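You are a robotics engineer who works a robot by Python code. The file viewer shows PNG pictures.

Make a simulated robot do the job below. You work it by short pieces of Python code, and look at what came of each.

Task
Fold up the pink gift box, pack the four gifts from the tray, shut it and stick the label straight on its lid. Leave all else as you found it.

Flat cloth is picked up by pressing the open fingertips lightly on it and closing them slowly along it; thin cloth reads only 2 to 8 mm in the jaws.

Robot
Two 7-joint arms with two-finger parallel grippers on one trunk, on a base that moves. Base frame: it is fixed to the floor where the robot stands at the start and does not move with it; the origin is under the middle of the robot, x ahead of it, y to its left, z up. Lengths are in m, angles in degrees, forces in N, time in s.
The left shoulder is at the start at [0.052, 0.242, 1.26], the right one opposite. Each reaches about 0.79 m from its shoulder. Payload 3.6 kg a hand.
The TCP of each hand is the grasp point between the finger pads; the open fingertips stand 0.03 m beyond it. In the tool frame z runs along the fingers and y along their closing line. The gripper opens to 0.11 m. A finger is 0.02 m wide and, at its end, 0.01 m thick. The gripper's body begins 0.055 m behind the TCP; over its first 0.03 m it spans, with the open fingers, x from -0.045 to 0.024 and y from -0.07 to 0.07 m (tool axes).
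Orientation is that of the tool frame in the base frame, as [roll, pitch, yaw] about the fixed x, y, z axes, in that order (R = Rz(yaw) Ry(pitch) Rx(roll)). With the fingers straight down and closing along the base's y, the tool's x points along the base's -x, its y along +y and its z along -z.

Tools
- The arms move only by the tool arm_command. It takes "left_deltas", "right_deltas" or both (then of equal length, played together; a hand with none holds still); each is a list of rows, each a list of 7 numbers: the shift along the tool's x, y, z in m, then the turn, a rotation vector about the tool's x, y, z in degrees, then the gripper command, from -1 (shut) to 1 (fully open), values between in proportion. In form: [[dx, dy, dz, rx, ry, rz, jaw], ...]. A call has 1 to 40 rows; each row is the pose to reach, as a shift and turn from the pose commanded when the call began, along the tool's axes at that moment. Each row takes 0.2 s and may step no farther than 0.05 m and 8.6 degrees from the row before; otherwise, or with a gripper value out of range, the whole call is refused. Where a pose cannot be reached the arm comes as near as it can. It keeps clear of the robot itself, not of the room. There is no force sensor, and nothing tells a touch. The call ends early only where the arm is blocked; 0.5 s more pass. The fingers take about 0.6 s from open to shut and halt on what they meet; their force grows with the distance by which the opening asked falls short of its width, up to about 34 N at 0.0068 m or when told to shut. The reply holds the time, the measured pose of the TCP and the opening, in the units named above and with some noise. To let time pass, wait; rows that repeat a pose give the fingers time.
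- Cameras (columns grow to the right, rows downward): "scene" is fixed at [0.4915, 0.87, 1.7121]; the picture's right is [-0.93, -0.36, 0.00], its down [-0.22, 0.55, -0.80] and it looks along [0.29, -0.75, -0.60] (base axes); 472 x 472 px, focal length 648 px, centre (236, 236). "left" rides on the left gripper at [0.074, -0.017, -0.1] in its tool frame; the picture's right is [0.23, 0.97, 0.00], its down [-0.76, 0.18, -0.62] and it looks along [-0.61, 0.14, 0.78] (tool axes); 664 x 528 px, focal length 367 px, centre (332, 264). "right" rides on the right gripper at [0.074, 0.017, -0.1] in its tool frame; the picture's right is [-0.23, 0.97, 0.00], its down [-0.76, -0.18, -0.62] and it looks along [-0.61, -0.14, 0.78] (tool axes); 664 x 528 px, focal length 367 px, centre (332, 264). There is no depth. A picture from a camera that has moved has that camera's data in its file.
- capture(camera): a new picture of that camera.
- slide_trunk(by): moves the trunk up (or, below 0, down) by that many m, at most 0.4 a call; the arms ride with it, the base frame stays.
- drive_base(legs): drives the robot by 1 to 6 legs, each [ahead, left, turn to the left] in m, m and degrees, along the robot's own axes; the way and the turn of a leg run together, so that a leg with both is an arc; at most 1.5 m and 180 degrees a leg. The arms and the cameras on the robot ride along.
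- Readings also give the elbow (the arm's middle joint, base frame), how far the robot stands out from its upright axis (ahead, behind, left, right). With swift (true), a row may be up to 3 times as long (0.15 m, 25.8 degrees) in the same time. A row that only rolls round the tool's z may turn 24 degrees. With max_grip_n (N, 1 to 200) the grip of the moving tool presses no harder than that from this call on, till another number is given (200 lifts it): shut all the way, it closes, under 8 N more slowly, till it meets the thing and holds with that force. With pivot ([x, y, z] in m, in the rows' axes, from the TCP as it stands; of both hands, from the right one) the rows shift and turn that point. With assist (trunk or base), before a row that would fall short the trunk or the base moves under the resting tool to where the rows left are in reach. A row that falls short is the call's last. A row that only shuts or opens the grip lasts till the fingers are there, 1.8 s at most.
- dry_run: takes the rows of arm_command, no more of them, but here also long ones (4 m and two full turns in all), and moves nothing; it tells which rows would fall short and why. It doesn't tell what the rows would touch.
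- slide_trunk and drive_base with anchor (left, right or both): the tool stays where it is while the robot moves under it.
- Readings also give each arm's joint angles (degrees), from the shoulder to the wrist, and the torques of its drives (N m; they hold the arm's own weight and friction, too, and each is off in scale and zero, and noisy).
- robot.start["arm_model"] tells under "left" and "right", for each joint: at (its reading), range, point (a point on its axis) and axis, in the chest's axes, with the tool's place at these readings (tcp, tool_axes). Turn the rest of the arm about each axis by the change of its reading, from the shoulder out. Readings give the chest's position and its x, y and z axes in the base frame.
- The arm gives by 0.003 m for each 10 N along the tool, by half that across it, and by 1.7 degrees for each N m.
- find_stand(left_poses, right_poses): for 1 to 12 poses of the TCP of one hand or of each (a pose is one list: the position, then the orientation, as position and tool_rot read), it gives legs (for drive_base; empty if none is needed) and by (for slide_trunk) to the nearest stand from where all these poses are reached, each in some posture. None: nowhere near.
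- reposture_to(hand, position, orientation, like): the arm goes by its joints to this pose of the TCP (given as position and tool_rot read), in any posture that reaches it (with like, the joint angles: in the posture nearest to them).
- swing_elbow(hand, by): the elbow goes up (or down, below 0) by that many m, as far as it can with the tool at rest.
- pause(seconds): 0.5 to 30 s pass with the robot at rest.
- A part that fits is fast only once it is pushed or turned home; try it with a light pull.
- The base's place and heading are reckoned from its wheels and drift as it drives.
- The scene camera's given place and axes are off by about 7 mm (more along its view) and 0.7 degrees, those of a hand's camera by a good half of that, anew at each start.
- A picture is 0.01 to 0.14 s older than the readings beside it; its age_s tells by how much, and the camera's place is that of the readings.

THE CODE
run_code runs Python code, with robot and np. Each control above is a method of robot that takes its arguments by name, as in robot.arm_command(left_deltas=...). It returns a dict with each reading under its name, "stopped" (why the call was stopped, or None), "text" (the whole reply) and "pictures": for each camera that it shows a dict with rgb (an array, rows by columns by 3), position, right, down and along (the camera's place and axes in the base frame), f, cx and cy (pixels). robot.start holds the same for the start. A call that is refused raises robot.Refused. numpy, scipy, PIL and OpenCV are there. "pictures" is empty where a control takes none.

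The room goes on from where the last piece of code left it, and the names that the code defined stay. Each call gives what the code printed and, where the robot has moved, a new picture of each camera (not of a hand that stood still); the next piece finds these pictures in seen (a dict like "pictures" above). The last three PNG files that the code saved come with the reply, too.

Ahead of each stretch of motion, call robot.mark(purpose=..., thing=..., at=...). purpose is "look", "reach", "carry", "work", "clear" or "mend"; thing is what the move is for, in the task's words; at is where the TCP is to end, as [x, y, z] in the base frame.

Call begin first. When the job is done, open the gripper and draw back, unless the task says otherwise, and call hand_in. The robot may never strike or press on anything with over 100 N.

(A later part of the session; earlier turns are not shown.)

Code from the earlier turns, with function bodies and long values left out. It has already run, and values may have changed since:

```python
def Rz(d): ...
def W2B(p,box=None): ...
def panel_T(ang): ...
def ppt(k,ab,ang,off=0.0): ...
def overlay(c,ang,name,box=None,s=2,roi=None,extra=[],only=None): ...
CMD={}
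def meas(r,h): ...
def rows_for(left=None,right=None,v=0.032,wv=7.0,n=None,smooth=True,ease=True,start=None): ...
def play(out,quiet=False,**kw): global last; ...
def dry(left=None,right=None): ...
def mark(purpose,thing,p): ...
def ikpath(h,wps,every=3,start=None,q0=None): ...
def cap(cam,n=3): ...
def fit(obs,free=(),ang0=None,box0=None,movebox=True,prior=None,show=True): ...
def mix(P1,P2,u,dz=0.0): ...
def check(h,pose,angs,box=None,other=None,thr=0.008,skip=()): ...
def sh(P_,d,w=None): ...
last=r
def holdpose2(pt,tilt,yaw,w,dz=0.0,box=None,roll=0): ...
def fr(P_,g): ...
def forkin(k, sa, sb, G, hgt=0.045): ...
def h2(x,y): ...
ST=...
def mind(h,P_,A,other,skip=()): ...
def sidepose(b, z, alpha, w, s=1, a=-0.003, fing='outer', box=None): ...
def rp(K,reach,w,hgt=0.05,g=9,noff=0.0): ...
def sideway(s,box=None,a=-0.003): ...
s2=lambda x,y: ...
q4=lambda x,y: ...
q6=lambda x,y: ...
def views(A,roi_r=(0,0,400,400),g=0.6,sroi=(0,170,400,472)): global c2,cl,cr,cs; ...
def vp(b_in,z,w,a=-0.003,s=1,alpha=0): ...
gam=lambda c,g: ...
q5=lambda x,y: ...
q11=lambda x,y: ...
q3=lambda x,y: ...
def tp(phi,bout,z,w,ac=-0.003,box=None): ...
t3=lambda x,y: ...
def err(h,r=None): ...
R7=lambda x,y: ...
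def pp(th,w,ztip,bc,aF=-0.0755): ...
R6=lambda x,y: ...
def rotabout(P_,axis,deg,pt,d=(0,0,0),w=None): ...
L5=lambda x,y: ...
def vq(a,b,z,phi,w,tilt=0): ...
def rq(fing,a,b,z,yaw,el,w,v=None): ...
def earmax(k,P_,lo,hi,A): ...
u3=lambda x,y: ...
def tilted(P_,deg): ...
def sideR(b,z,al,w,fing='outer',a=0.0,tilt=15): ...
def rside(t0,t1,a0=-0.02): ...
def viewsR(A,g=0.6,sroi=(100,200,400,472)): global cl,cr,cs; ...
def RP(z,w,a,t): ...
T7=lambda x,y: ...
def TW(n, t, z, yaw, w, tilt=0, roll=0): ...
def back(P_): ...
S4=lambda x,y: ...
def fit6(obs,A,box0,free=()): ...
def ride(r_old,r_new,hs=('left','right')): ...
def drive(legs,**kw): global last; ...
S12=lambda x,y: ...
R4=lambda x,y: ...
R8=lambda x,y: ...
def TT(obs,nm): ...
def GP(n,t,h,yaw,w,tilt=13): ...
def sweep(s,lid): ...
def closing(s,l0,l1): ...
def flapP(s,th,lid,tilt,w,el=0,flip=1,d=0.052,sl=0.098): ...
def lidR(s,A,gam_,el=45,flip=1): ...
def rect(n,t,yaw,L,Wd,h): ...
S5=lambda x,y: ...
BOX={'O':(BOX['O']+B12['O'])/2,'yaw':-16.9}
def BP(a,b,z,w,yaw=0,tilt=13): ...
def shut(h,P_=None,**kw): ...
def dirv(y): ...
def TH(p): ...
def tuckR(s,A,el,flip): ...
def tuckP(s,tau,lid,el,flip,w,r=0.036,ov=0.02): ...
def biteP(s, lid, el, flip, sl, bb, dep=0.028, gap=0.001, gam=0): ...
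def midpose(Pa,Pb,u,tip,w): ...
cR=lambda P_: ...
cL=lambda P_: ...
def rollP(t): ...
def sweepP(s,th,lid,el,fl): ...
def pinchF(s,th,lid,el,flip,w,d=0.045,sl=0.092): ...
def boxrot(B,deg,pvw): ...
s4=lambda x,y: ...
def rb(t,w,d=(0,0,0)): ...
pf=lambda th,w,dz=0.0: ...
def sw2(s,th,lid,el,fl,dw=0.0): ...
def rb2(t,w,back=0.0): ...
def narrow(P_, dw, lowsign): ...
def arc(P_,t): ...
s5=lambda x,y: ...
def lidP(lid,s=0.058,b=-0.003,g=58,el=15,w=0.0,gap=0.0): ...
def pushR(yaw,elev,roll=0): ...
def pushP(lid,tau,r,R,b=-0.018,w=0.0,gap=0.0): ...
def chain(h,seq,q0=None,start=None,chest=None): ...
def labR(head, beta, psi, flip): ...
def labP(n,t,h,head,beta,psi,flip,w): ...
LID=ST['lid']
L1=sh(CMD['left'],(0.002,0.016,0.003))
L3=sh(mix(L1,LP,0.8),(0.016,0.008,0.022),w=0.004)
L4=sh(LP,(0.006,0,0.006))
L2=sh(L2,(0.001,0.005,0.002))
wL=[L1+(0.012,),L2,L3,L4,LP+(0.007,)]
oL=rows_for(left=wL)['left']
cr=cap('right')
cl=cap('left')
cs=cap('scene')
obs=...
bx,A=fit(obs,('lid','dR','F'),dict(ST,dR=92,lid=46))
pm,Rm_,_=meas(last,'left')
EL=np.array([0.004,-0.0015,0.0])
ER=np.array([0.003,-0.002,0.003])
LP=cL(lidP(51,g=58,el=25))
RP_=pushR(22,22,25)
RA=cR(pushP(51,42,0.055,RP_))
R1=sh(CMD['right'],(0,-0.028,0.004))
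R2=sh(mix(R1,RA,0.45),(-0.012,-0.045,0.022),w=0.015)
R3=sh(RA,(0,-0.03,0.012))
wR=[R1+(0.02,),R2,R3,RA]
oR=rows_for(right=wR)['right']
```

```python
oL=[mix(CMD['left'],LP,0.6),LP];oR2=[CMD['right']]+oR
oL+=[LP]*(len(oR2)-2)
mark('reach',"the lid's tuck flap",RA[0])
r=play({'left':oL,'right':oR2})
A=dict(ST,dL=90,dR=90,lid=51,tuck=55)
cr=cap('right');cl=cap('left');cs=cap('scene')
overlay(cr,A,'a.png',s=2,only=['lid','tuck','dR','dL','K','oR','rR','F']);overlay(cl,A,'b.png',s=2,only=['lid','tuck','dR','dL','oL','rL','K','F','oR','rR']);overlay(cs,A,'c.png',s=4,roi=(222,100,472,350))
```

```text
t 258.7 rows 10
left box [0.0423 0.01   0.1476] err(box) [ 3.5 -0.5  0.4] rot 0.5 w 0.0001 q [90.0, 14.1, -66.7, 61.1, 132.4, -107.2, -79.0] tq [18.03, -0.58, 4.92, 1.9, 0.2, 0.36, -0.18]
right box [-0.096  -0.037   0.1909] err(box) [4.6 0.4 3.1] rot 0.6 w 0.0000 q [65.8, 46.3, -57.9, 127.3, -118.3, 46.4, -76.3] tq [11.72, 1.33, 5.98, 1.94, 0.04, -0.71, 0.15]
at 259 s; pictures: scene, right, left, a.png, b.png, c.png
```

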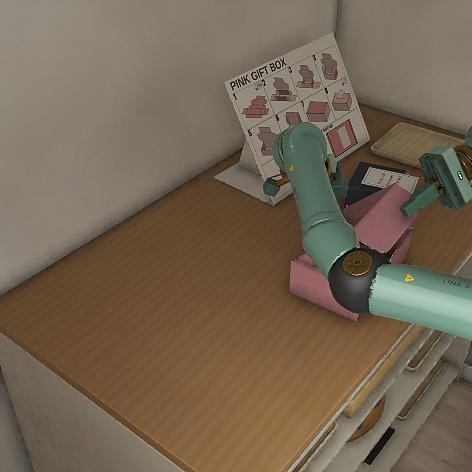

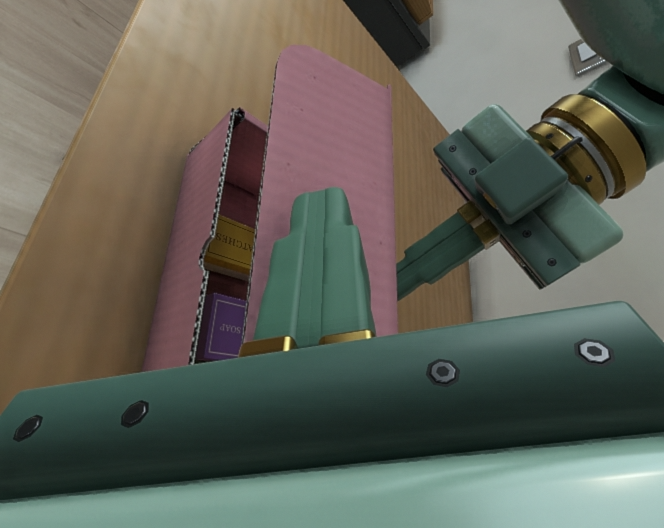

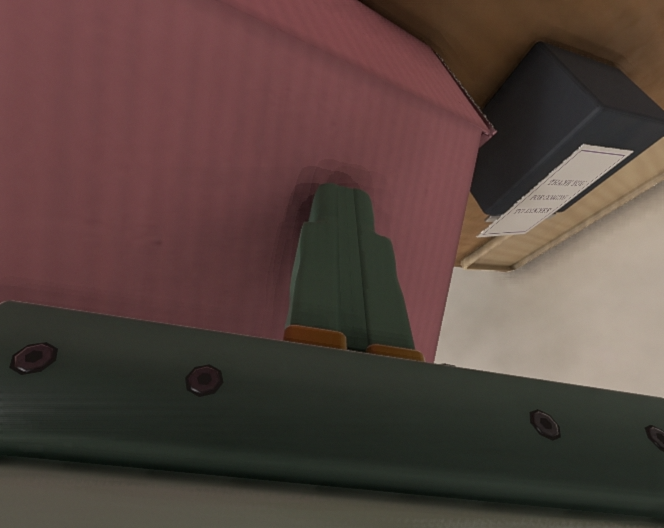

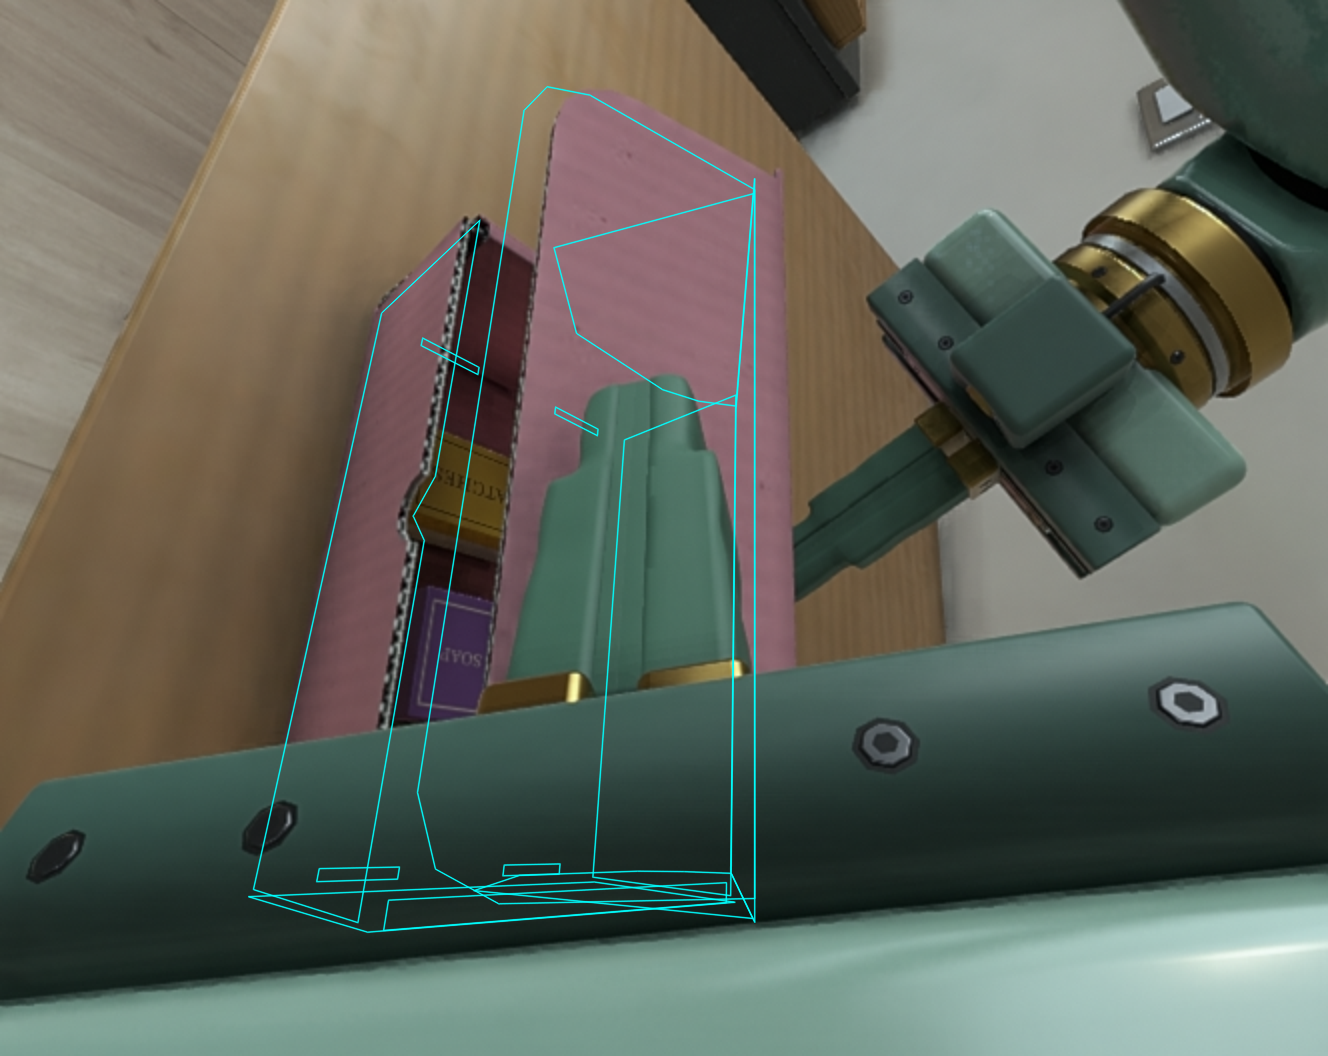

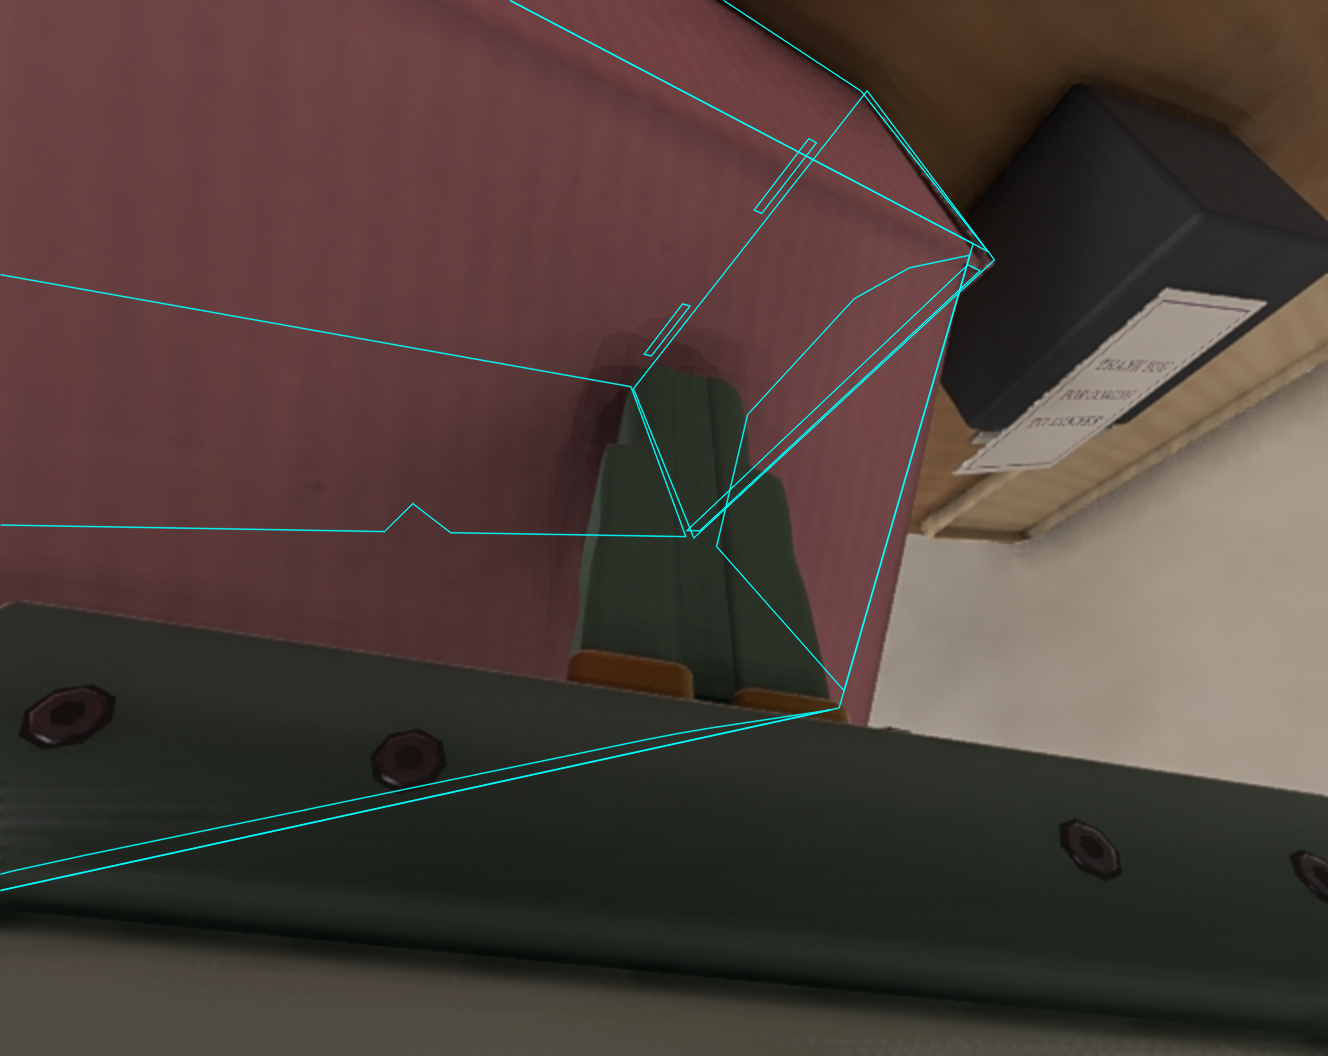

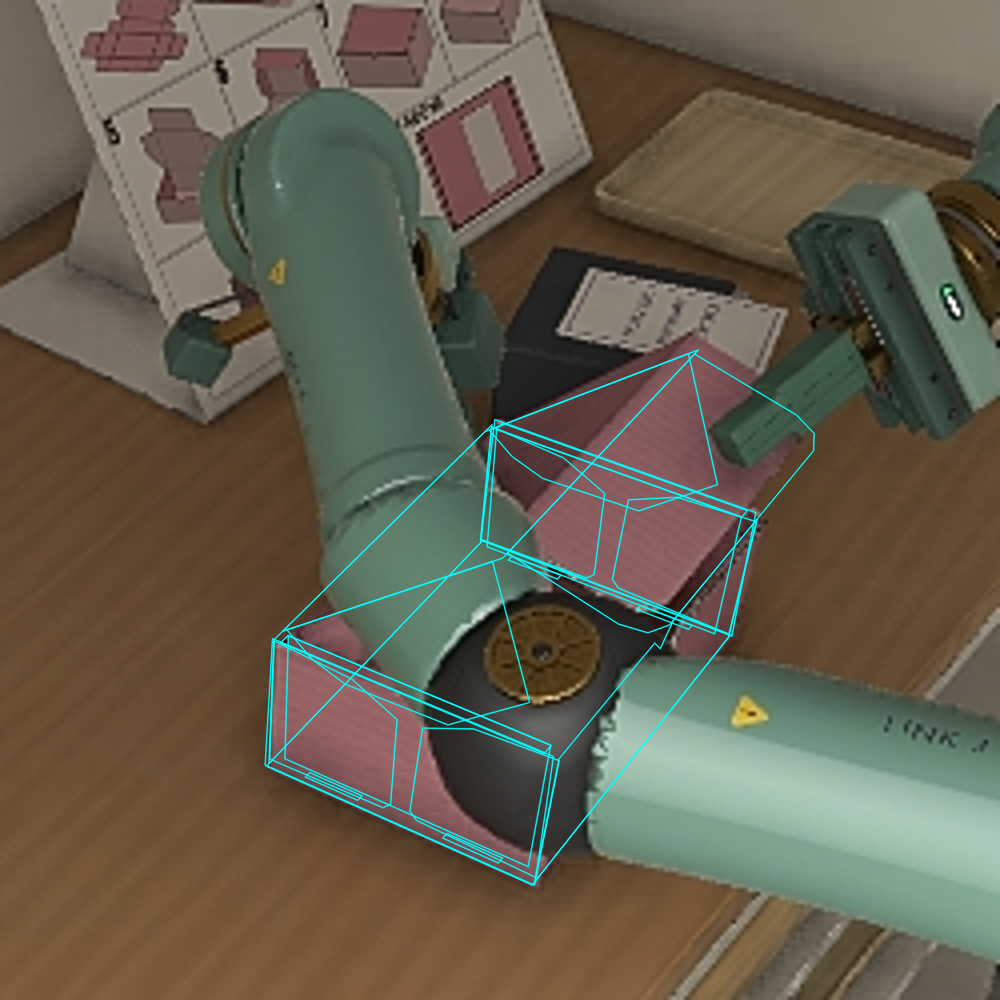

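```python
obs=[(cs,'F',(-0.1505,-0.111),s5(766,524),0),(cs,'base',(0.0735,0.1135),s5(272,769),-0.001),(cs,'lid',(0.29,-0.103),s5(696,336),0),
(cl,'base',(0.0735,-0.1135),h2(868,95),-0.001),(cl,'K',(0.15,-0.111),h2(980,255),0),
(cr,'lid',(0.29,0.103),h2(778,172),0),(cr,'F',(-0.1505,0.111),h2(467,218),0),(cr,'base',(-0.0735,0.1135),h2(377,305),-0.001),(cr,'F',(-0.14,0),h2(405,515),0),(cr,'tuck',(0.364,0.081),h2(556,120),0)]
bx,A=fit(obs,('lid','tuck','F'),dict(ST,lid=47))
overlay(cr,A,'a.png',box=bx,s=2,only=['lid','tuck','K','oL','rL','F']);overlay(cl,A,'b.png',box=bx,s=2,only=['lid','tuck','K','oR','rR'])
BOX.update(bx);ST.update(lid=round(A['lid'],1),tuck=round(A['tuck'],1),F=round(A['F'],1))
for h in ('left','right'):
    pm,Rm_,_=meas(last,h);print(h,check(h,(pm,Rm_,0.0),ST,thr=0.02))
```

```text
box [0.6541 0.0469 0.8619] -13.55 shift [-1.7659  0.0791] {'lid': 47.0, 'tuck': 61.7, 'F': 86.4} res [1.  1.  1.3 2.2 1.8 3.2 2.1 1.4 1.  2.5]
left tip+/lid 4, tip-/lid -1, fin-/lid 13
right tip+/tuck 16, tip-/tuck 10, fin-/tuck 17
at 259 s; pictures: a.png, b.png
```

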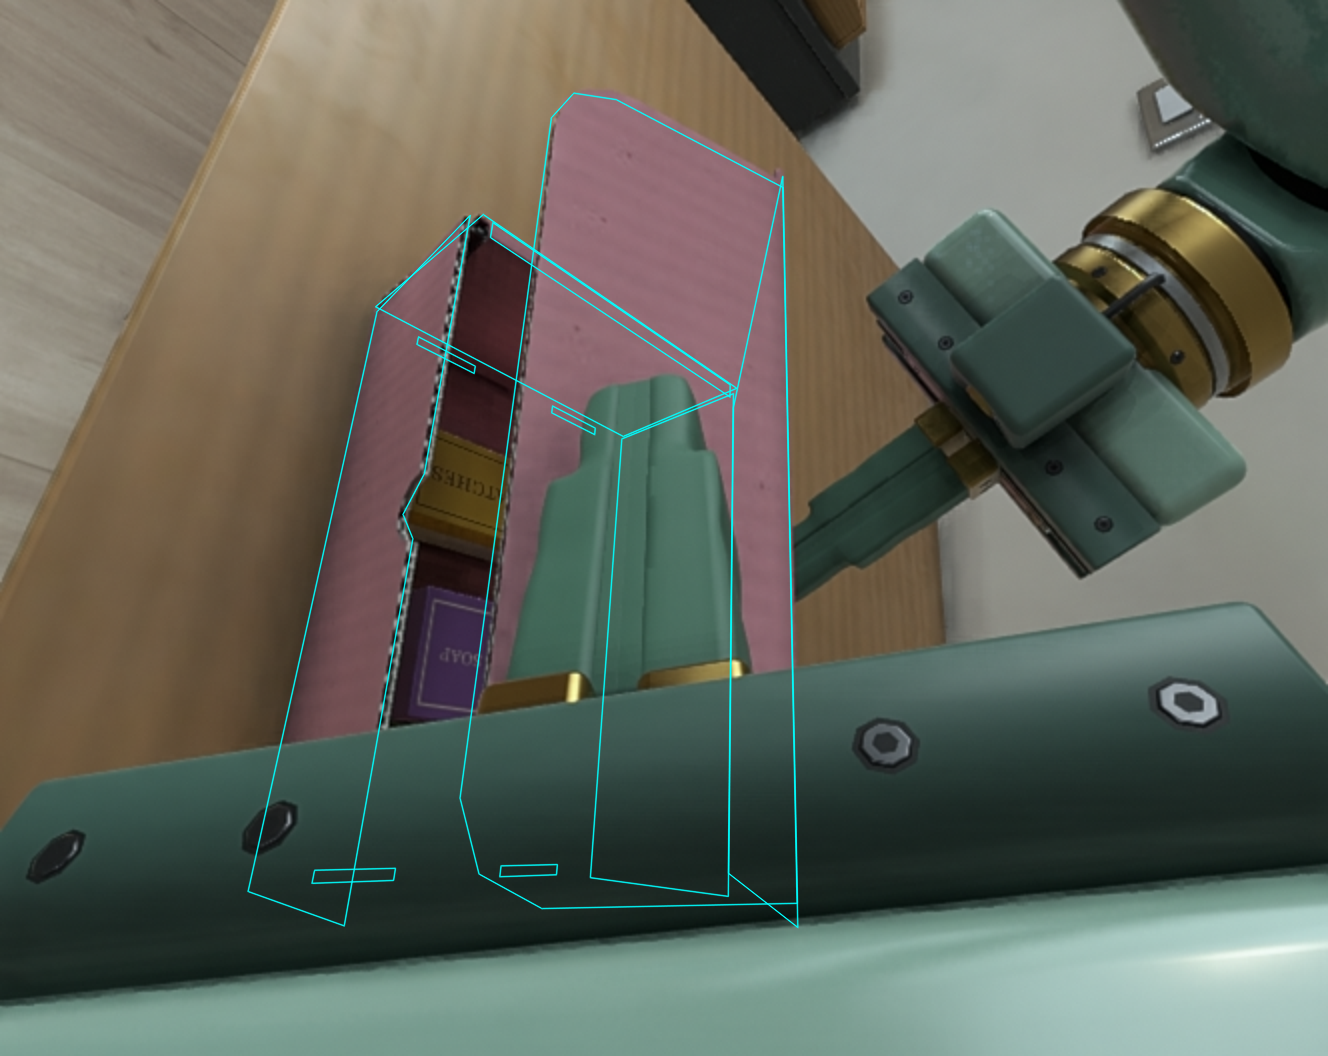

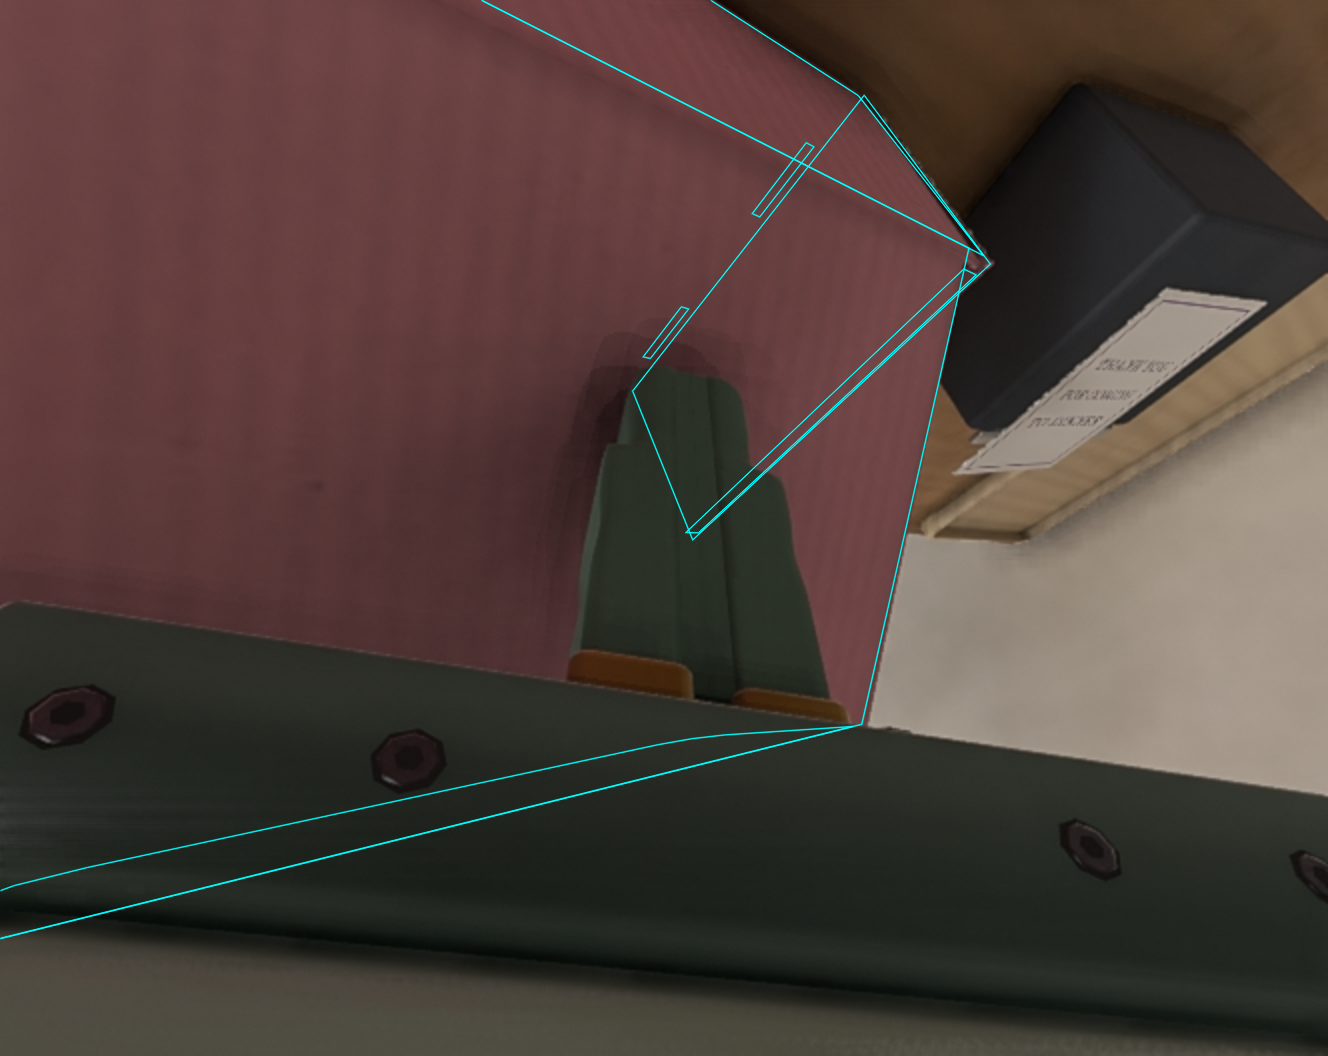

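```python
ER=np.array([0.0035,-0.001,0.0035])
taus=[56,64,73,82,91,99,105,109,110];rs=np.interp(taus,[60,110],[0.057,0.050])
oR=[cR(pushP(47,t,r_,RP_,gap=-0.002)) for t,r_ in zip(taus,rs)]
print([check('right',sh(p,ER),dict(ST,tuck=t),thr=0.008,skip=('tuck',)) for p,t in zip(oR,taus)])
mark('work',"the lid's tuck flap",oR[-1][0])
r=play({'right':oR})
A=dict(ST,tuck=110)
cr=cap('right');cl=cap('left');cs=cap('scene')
overlay(cr,A,'a.png',s=2,only=['lid','tuck','K','oL','rL','F']);overlay(cl,A,'b.png',s=2,only=['lid','tuck','K','oR','rR']);overlay(cs,A,'c.png',s=4,roi=(222,100,472,350))
```

```text
['', '', '', '', '', '', '', '', '']
t 261.0 rows 9
left box [0.0443 0.0103 0.1475] err(box) [ 3.7 -0.5  0.3] rot 0.4 w 0.0001 q [90.0, 14.0, -66.7, 60.9, 132.3, -107.2, -79.1] tq [18.74, -0.72, 5.32, 2.02, 0.46, 0.34, -0.16]
right box [-0.0679 -0.0395  0.1427] err(box) [ 2.4 -1.   2.9] rot 0.5 w 0.0000 q [61.7, 44.8, -60.7, 119.5, -113.2, 40.7, -86.3] tq [12.36, 1.17, 5.51, 0.67, -0.21, -0.47, 0.17]
at 261 s; pictures: scene, right, a.png, b.png, c.png
```

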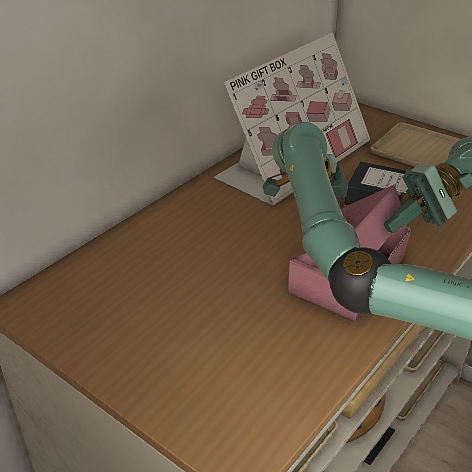

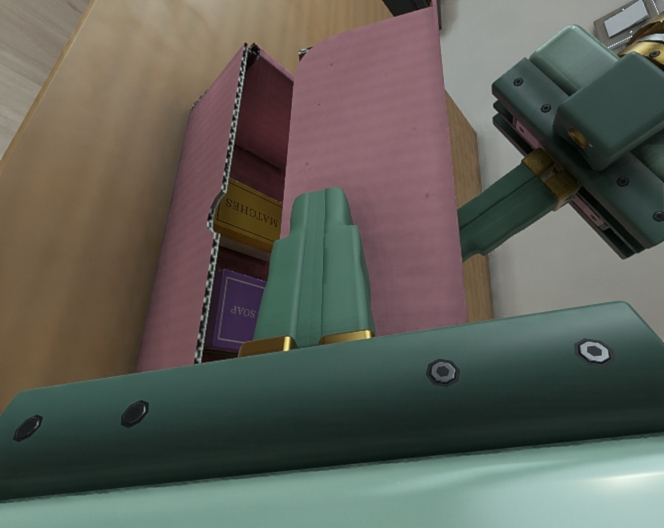

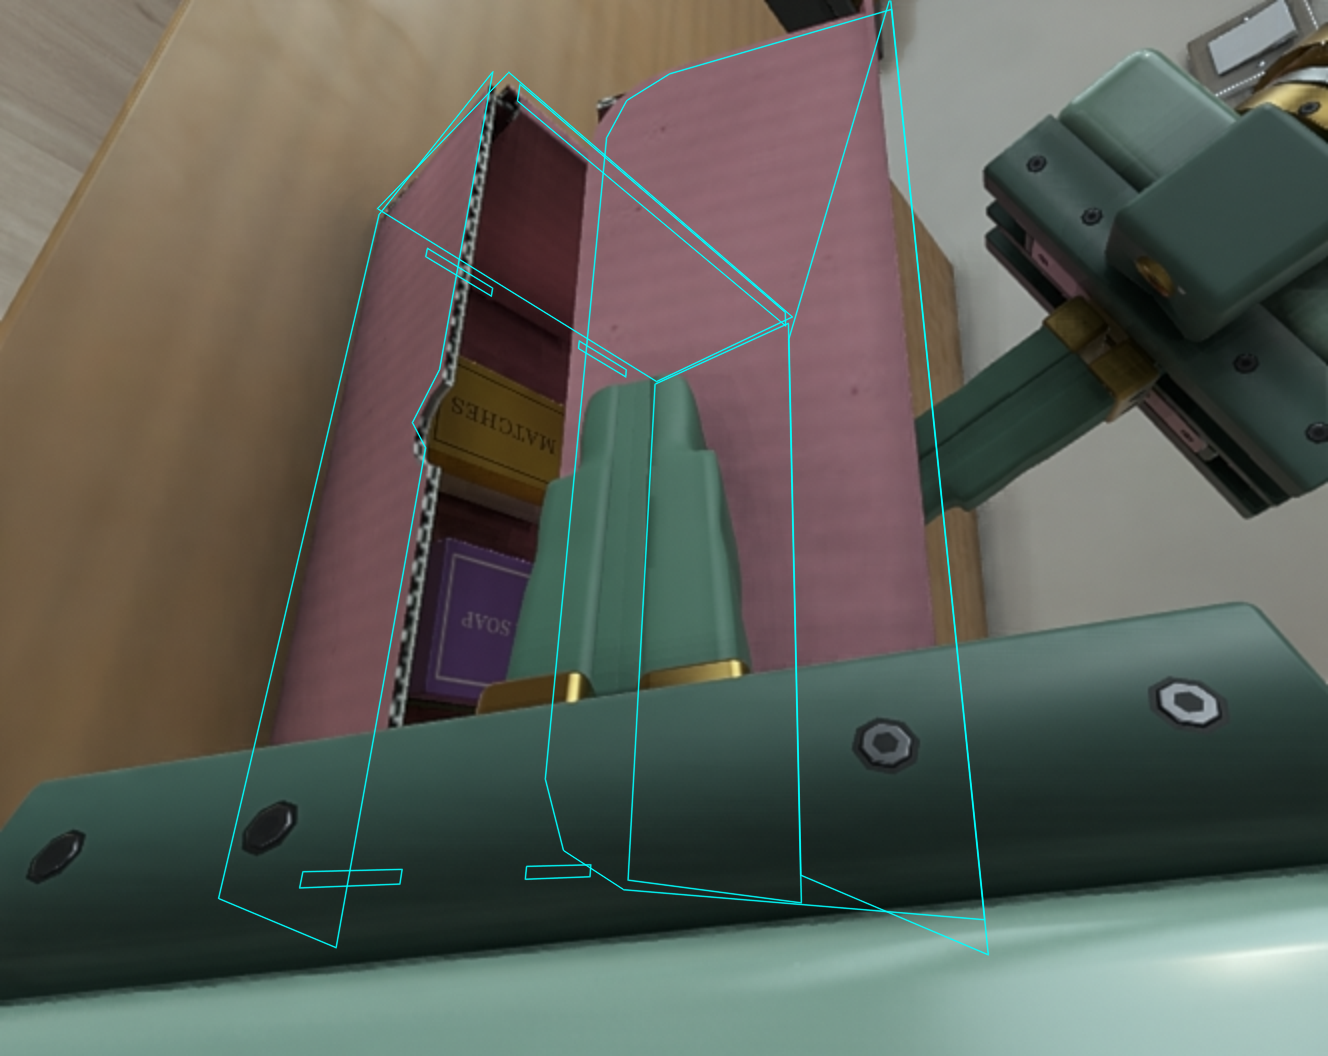

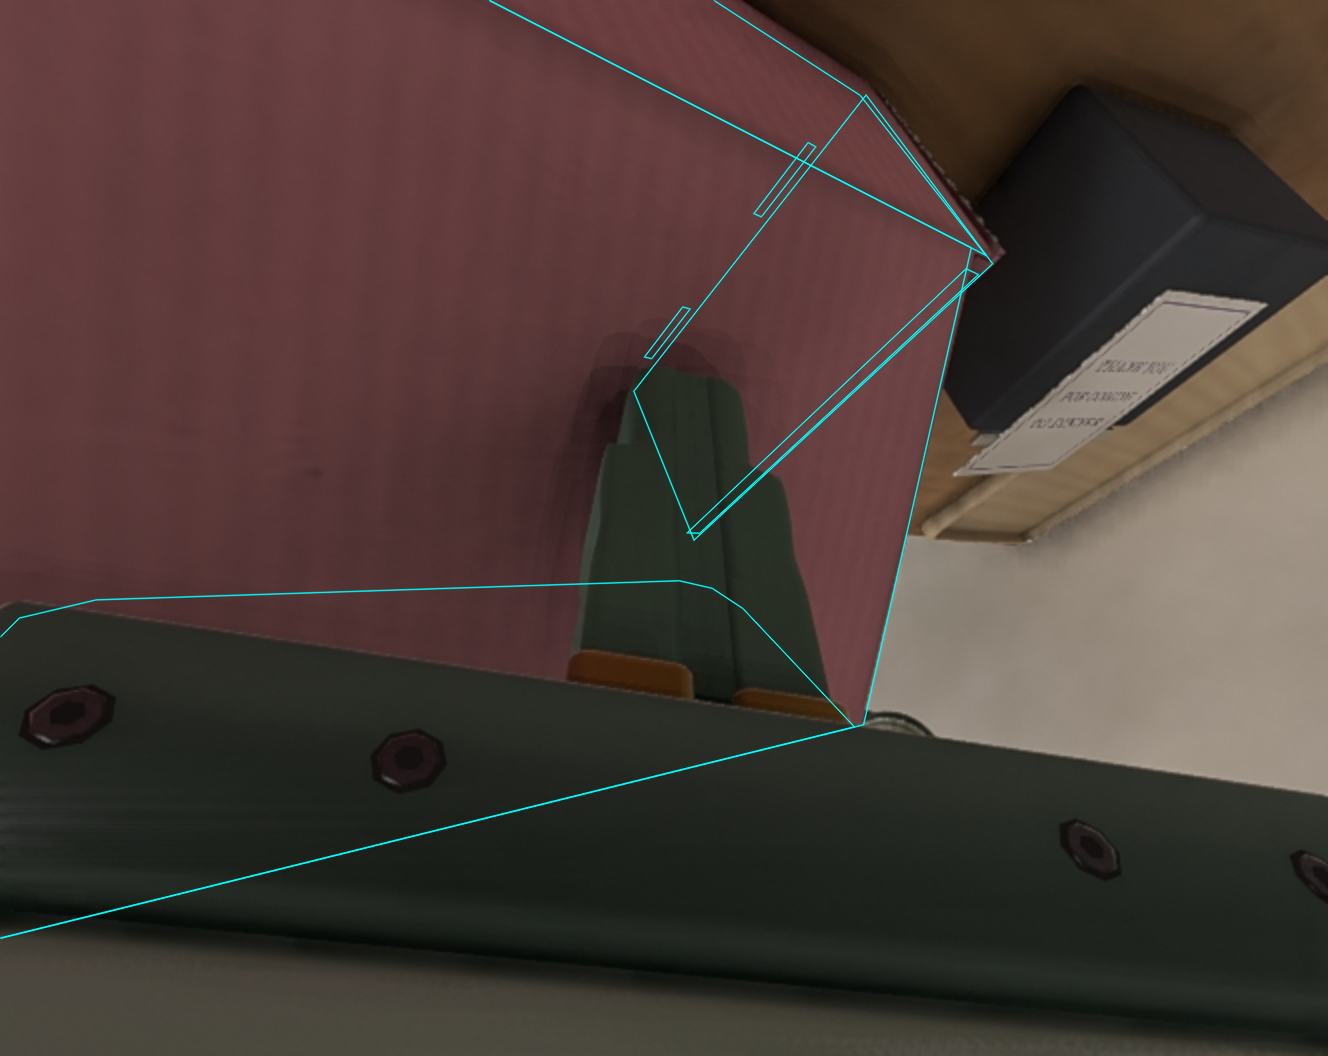

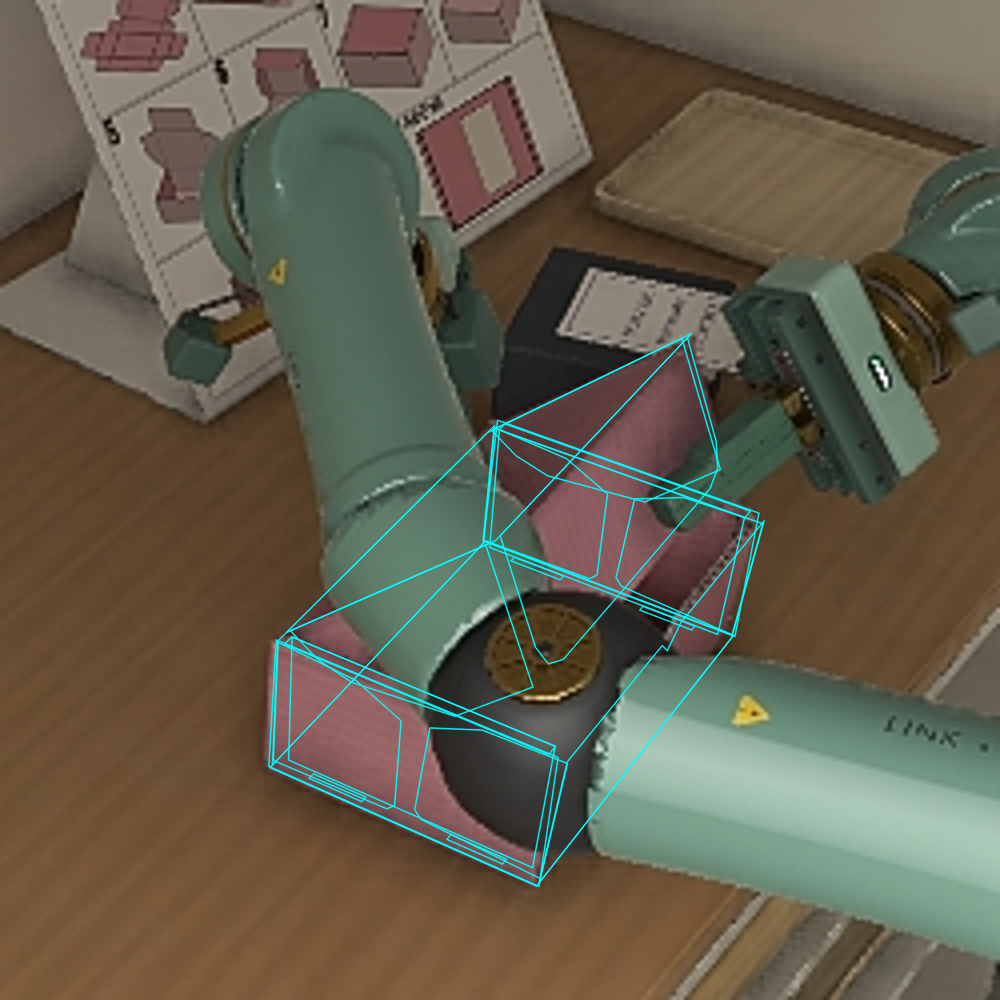

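```python
obs=[(cs,'F',(-0.1505,-0.111),s5(759,522),0),(cs,'base',(0.0735,0.1135),s5(266,765),-0.001),(cs,'lid',(0.29,-0.103),s5(688,340),0),
(cl,'base',(0.0735,-0.1135),h2(872,88),-0.001),(cl,'K',(0.15,-0.111),h2(990,244),0),
(cr,'lid',(0.29,0.103),h2(873,5),0),(cr,'F',(-0.1505,0.111),h2(495,88),0),(cr,'base',(-0.0735,0.1135),h2(381,217),-0.001),(cr,'F',(-0.14,0),h2(420,440),0),(cr,'tuck',(0.364,0.081),h2(589,145),0)]
bx,A=fit(obs,('lid','tuck','F'),dict(ST,lid=49,tuck=108))
overlay(cr,A,'a.png',box=bx,s=2,only=['lid','tuck','K','oL','rL','F'])
BOX.update(bx);ST.update(lid=round(A['lid'],1),tuck=round(A['tuck'],1),F=round(A['F'],1))
for h in ('left','right'):
    pm,Rm_,_=meas(last,h);print(h,check(h,(pm,Rm_,0.0),ST,thr=0.02))
print('wall top',ppt('F',(-0.1505,0.05),ST,0.0015))
for l in (50,55,60,65,70): print(l,ppt('tuck',(0.364,0),dict(ST,lid=l),-0.0015))
for h,k in (('right','tuck'),('left','lid')):
    pm,Rm_,_=meas(last,h);print(h,(np.linalg.inv(panel_T(ST)[k])@np.r_[W2B(pm+Rm_@np.array([0,0,0.025])),1]).round(4))
```

```text
box [0.656  0.045  0.8619] -13.02 shift [ 1.282  -2.4099] {'lid': 49.0, 'tuck': 107.4, 'F': 87.3} res [1.7 0.7 1.4 1.3 4.1 0.3 2.6 2.  1.7 0.2]
left tip+/lid 5, tip-/lid 1, fin-/lid 15
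right motor/lid 14, tip+/tuck 0, tip-/tuck 2, fin+/tuck 11, fin-/tuck 12, motor/tuck 17, motor/dR 19
wall top [-0.0747  0.05    0.078 ]
50 [-0.0628  0.      0.1021]
55 [-0.0644  0.      0.0901]
60 [-0.065  0.     0.078]
65 [-0.0645  0.      0.0659]
70 [-0.063   0.      0.0539]
right [ 0.3372 -0.0153 -0.0125  1.    ]
left [ 0.2089 -0.     -0.0123  1.    ]
at 261 s; pictures: a.png
```

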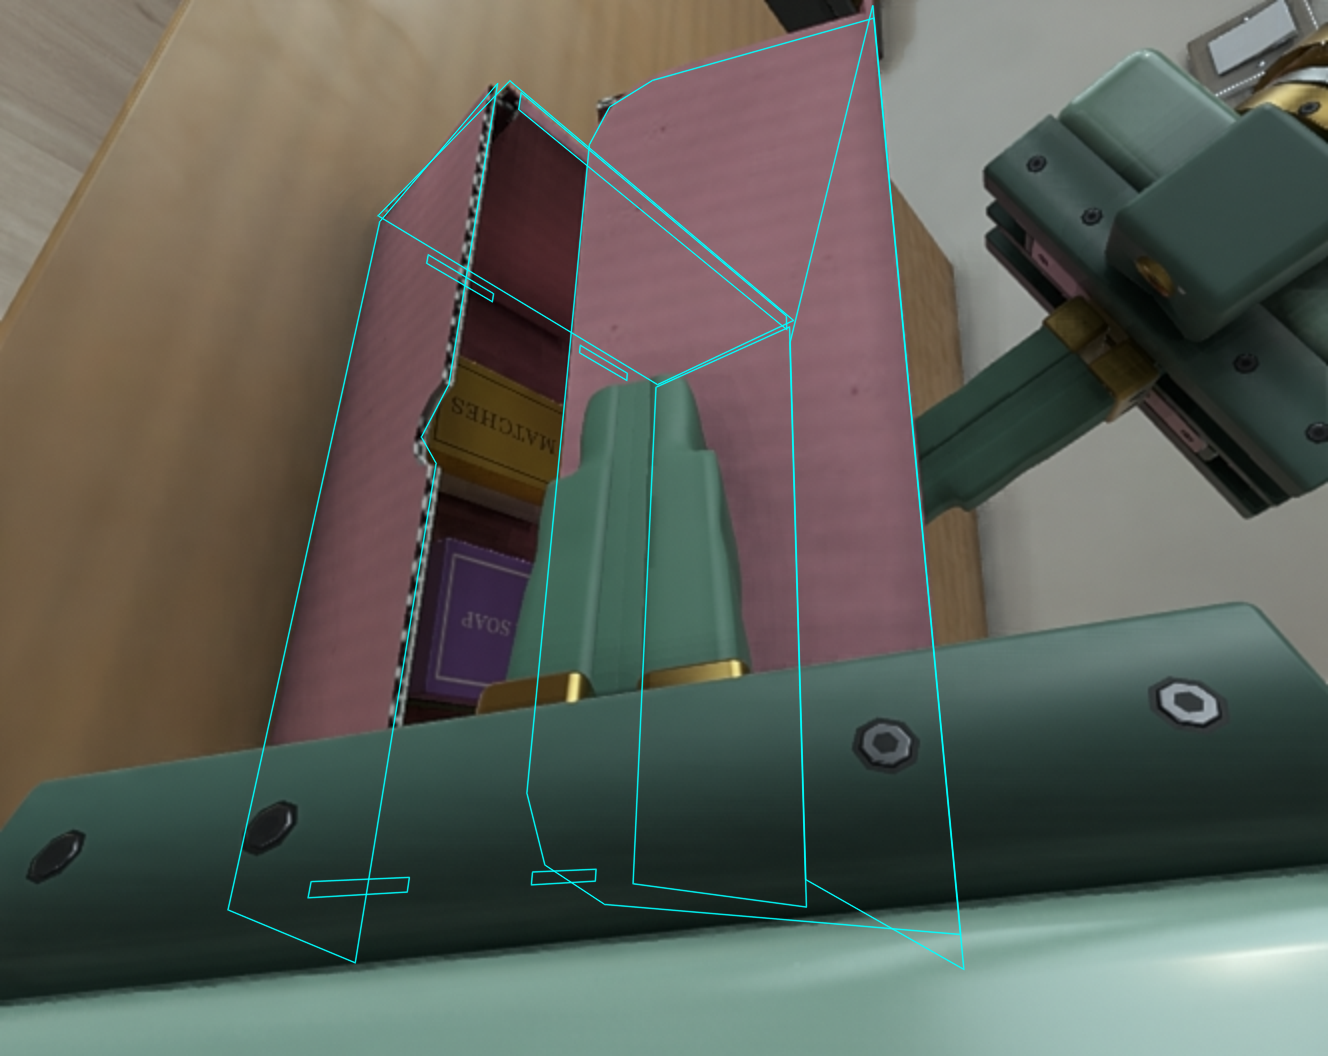

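```python
H=ppt('lid',(0.15,0),ST)
ls=[51,55,59,63,66.5,69];rs=np.interp(ls,[49,69],[0.047,0.033])
base=pushP(49,107.4,0.047,RP_);R0=CMD['right'];L0=CMD['left']
oR=[(R0[0]+pushP(l,108.5,r_,RP_)[0]-base[0],R0[1],0.0) for l,r_ in zip(ls,rs)]
oL=[arc(L0,l-49+0.8) for l in ls]
for a,b,l in zip(oR,oL,ls): print(check('right',sh(a,err('right')/1000),dict(ST,lid=l,tuck=108.5),thr=0.012,other=b))
mark('work','lid of the pink gift box',oL[-1][0])
r=play({'left':oL,'right':oR})
A=dict(ST,lid=69,tuck=108.5)
cr=cap('right');cl=cap('left');cs=cap('scene')
overlay(cr,A,'a.png',s=2,only=['lid','tuck','K','oL','rL','F']);overlay(cl,A,'b.png',s=2,only=['lid','K','oR','rR']);overlay(cs,A,'c.png',s=4,roi=(222,100,472,350))
```

```text
tip+/tuck 1, tip-/tuck 2, fin+/tuck 10
motor/lid 11, tip+/tuck 0, tip-/tuck 3, fin+/tuck 9
motor/lid 10, tip+/tuck 1, tip-/tuck 4, fin+/tuck 9
motor/lid 9, tip+/tuck 1, tip-/tuck 5, fin+/tuck 8
motor/lid 9, tip+/tuck 0, tip-/tuck 5, fin+/tuck 7
tip-/F 8, fin-/F 10, motor/lid 9, tip+/tuck 1, tip-/tuck 5, fin+/tuck 6
t 262.8 rows 6
left box [0.0206 0.0121 0.135 ] err(box) [ 4.1 -0.4  4.8] rot 0.5 w 0.0001 q [84.2, 23.9, -67.2, 89.3, 106.2, -90.2, -77.0] tq [11.63, 0.5, 3.04, 1.57, 0.4, -0.55, -0.28]
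right box [-0.0806 -0.0373  0.1044] err(box) [ 3.5 -1.5  0.8] rot 0.5 w 0.0000 q [56.9, 45.3, -62.5, 119.3, -114.7, 36.8, -87.9] tq [14.06, 1.3, 7.48, 1.97, -0.16, -1.31, 0.1]
at 263 s; pictures: scene, right, left, a.png, b.png, c.png
```

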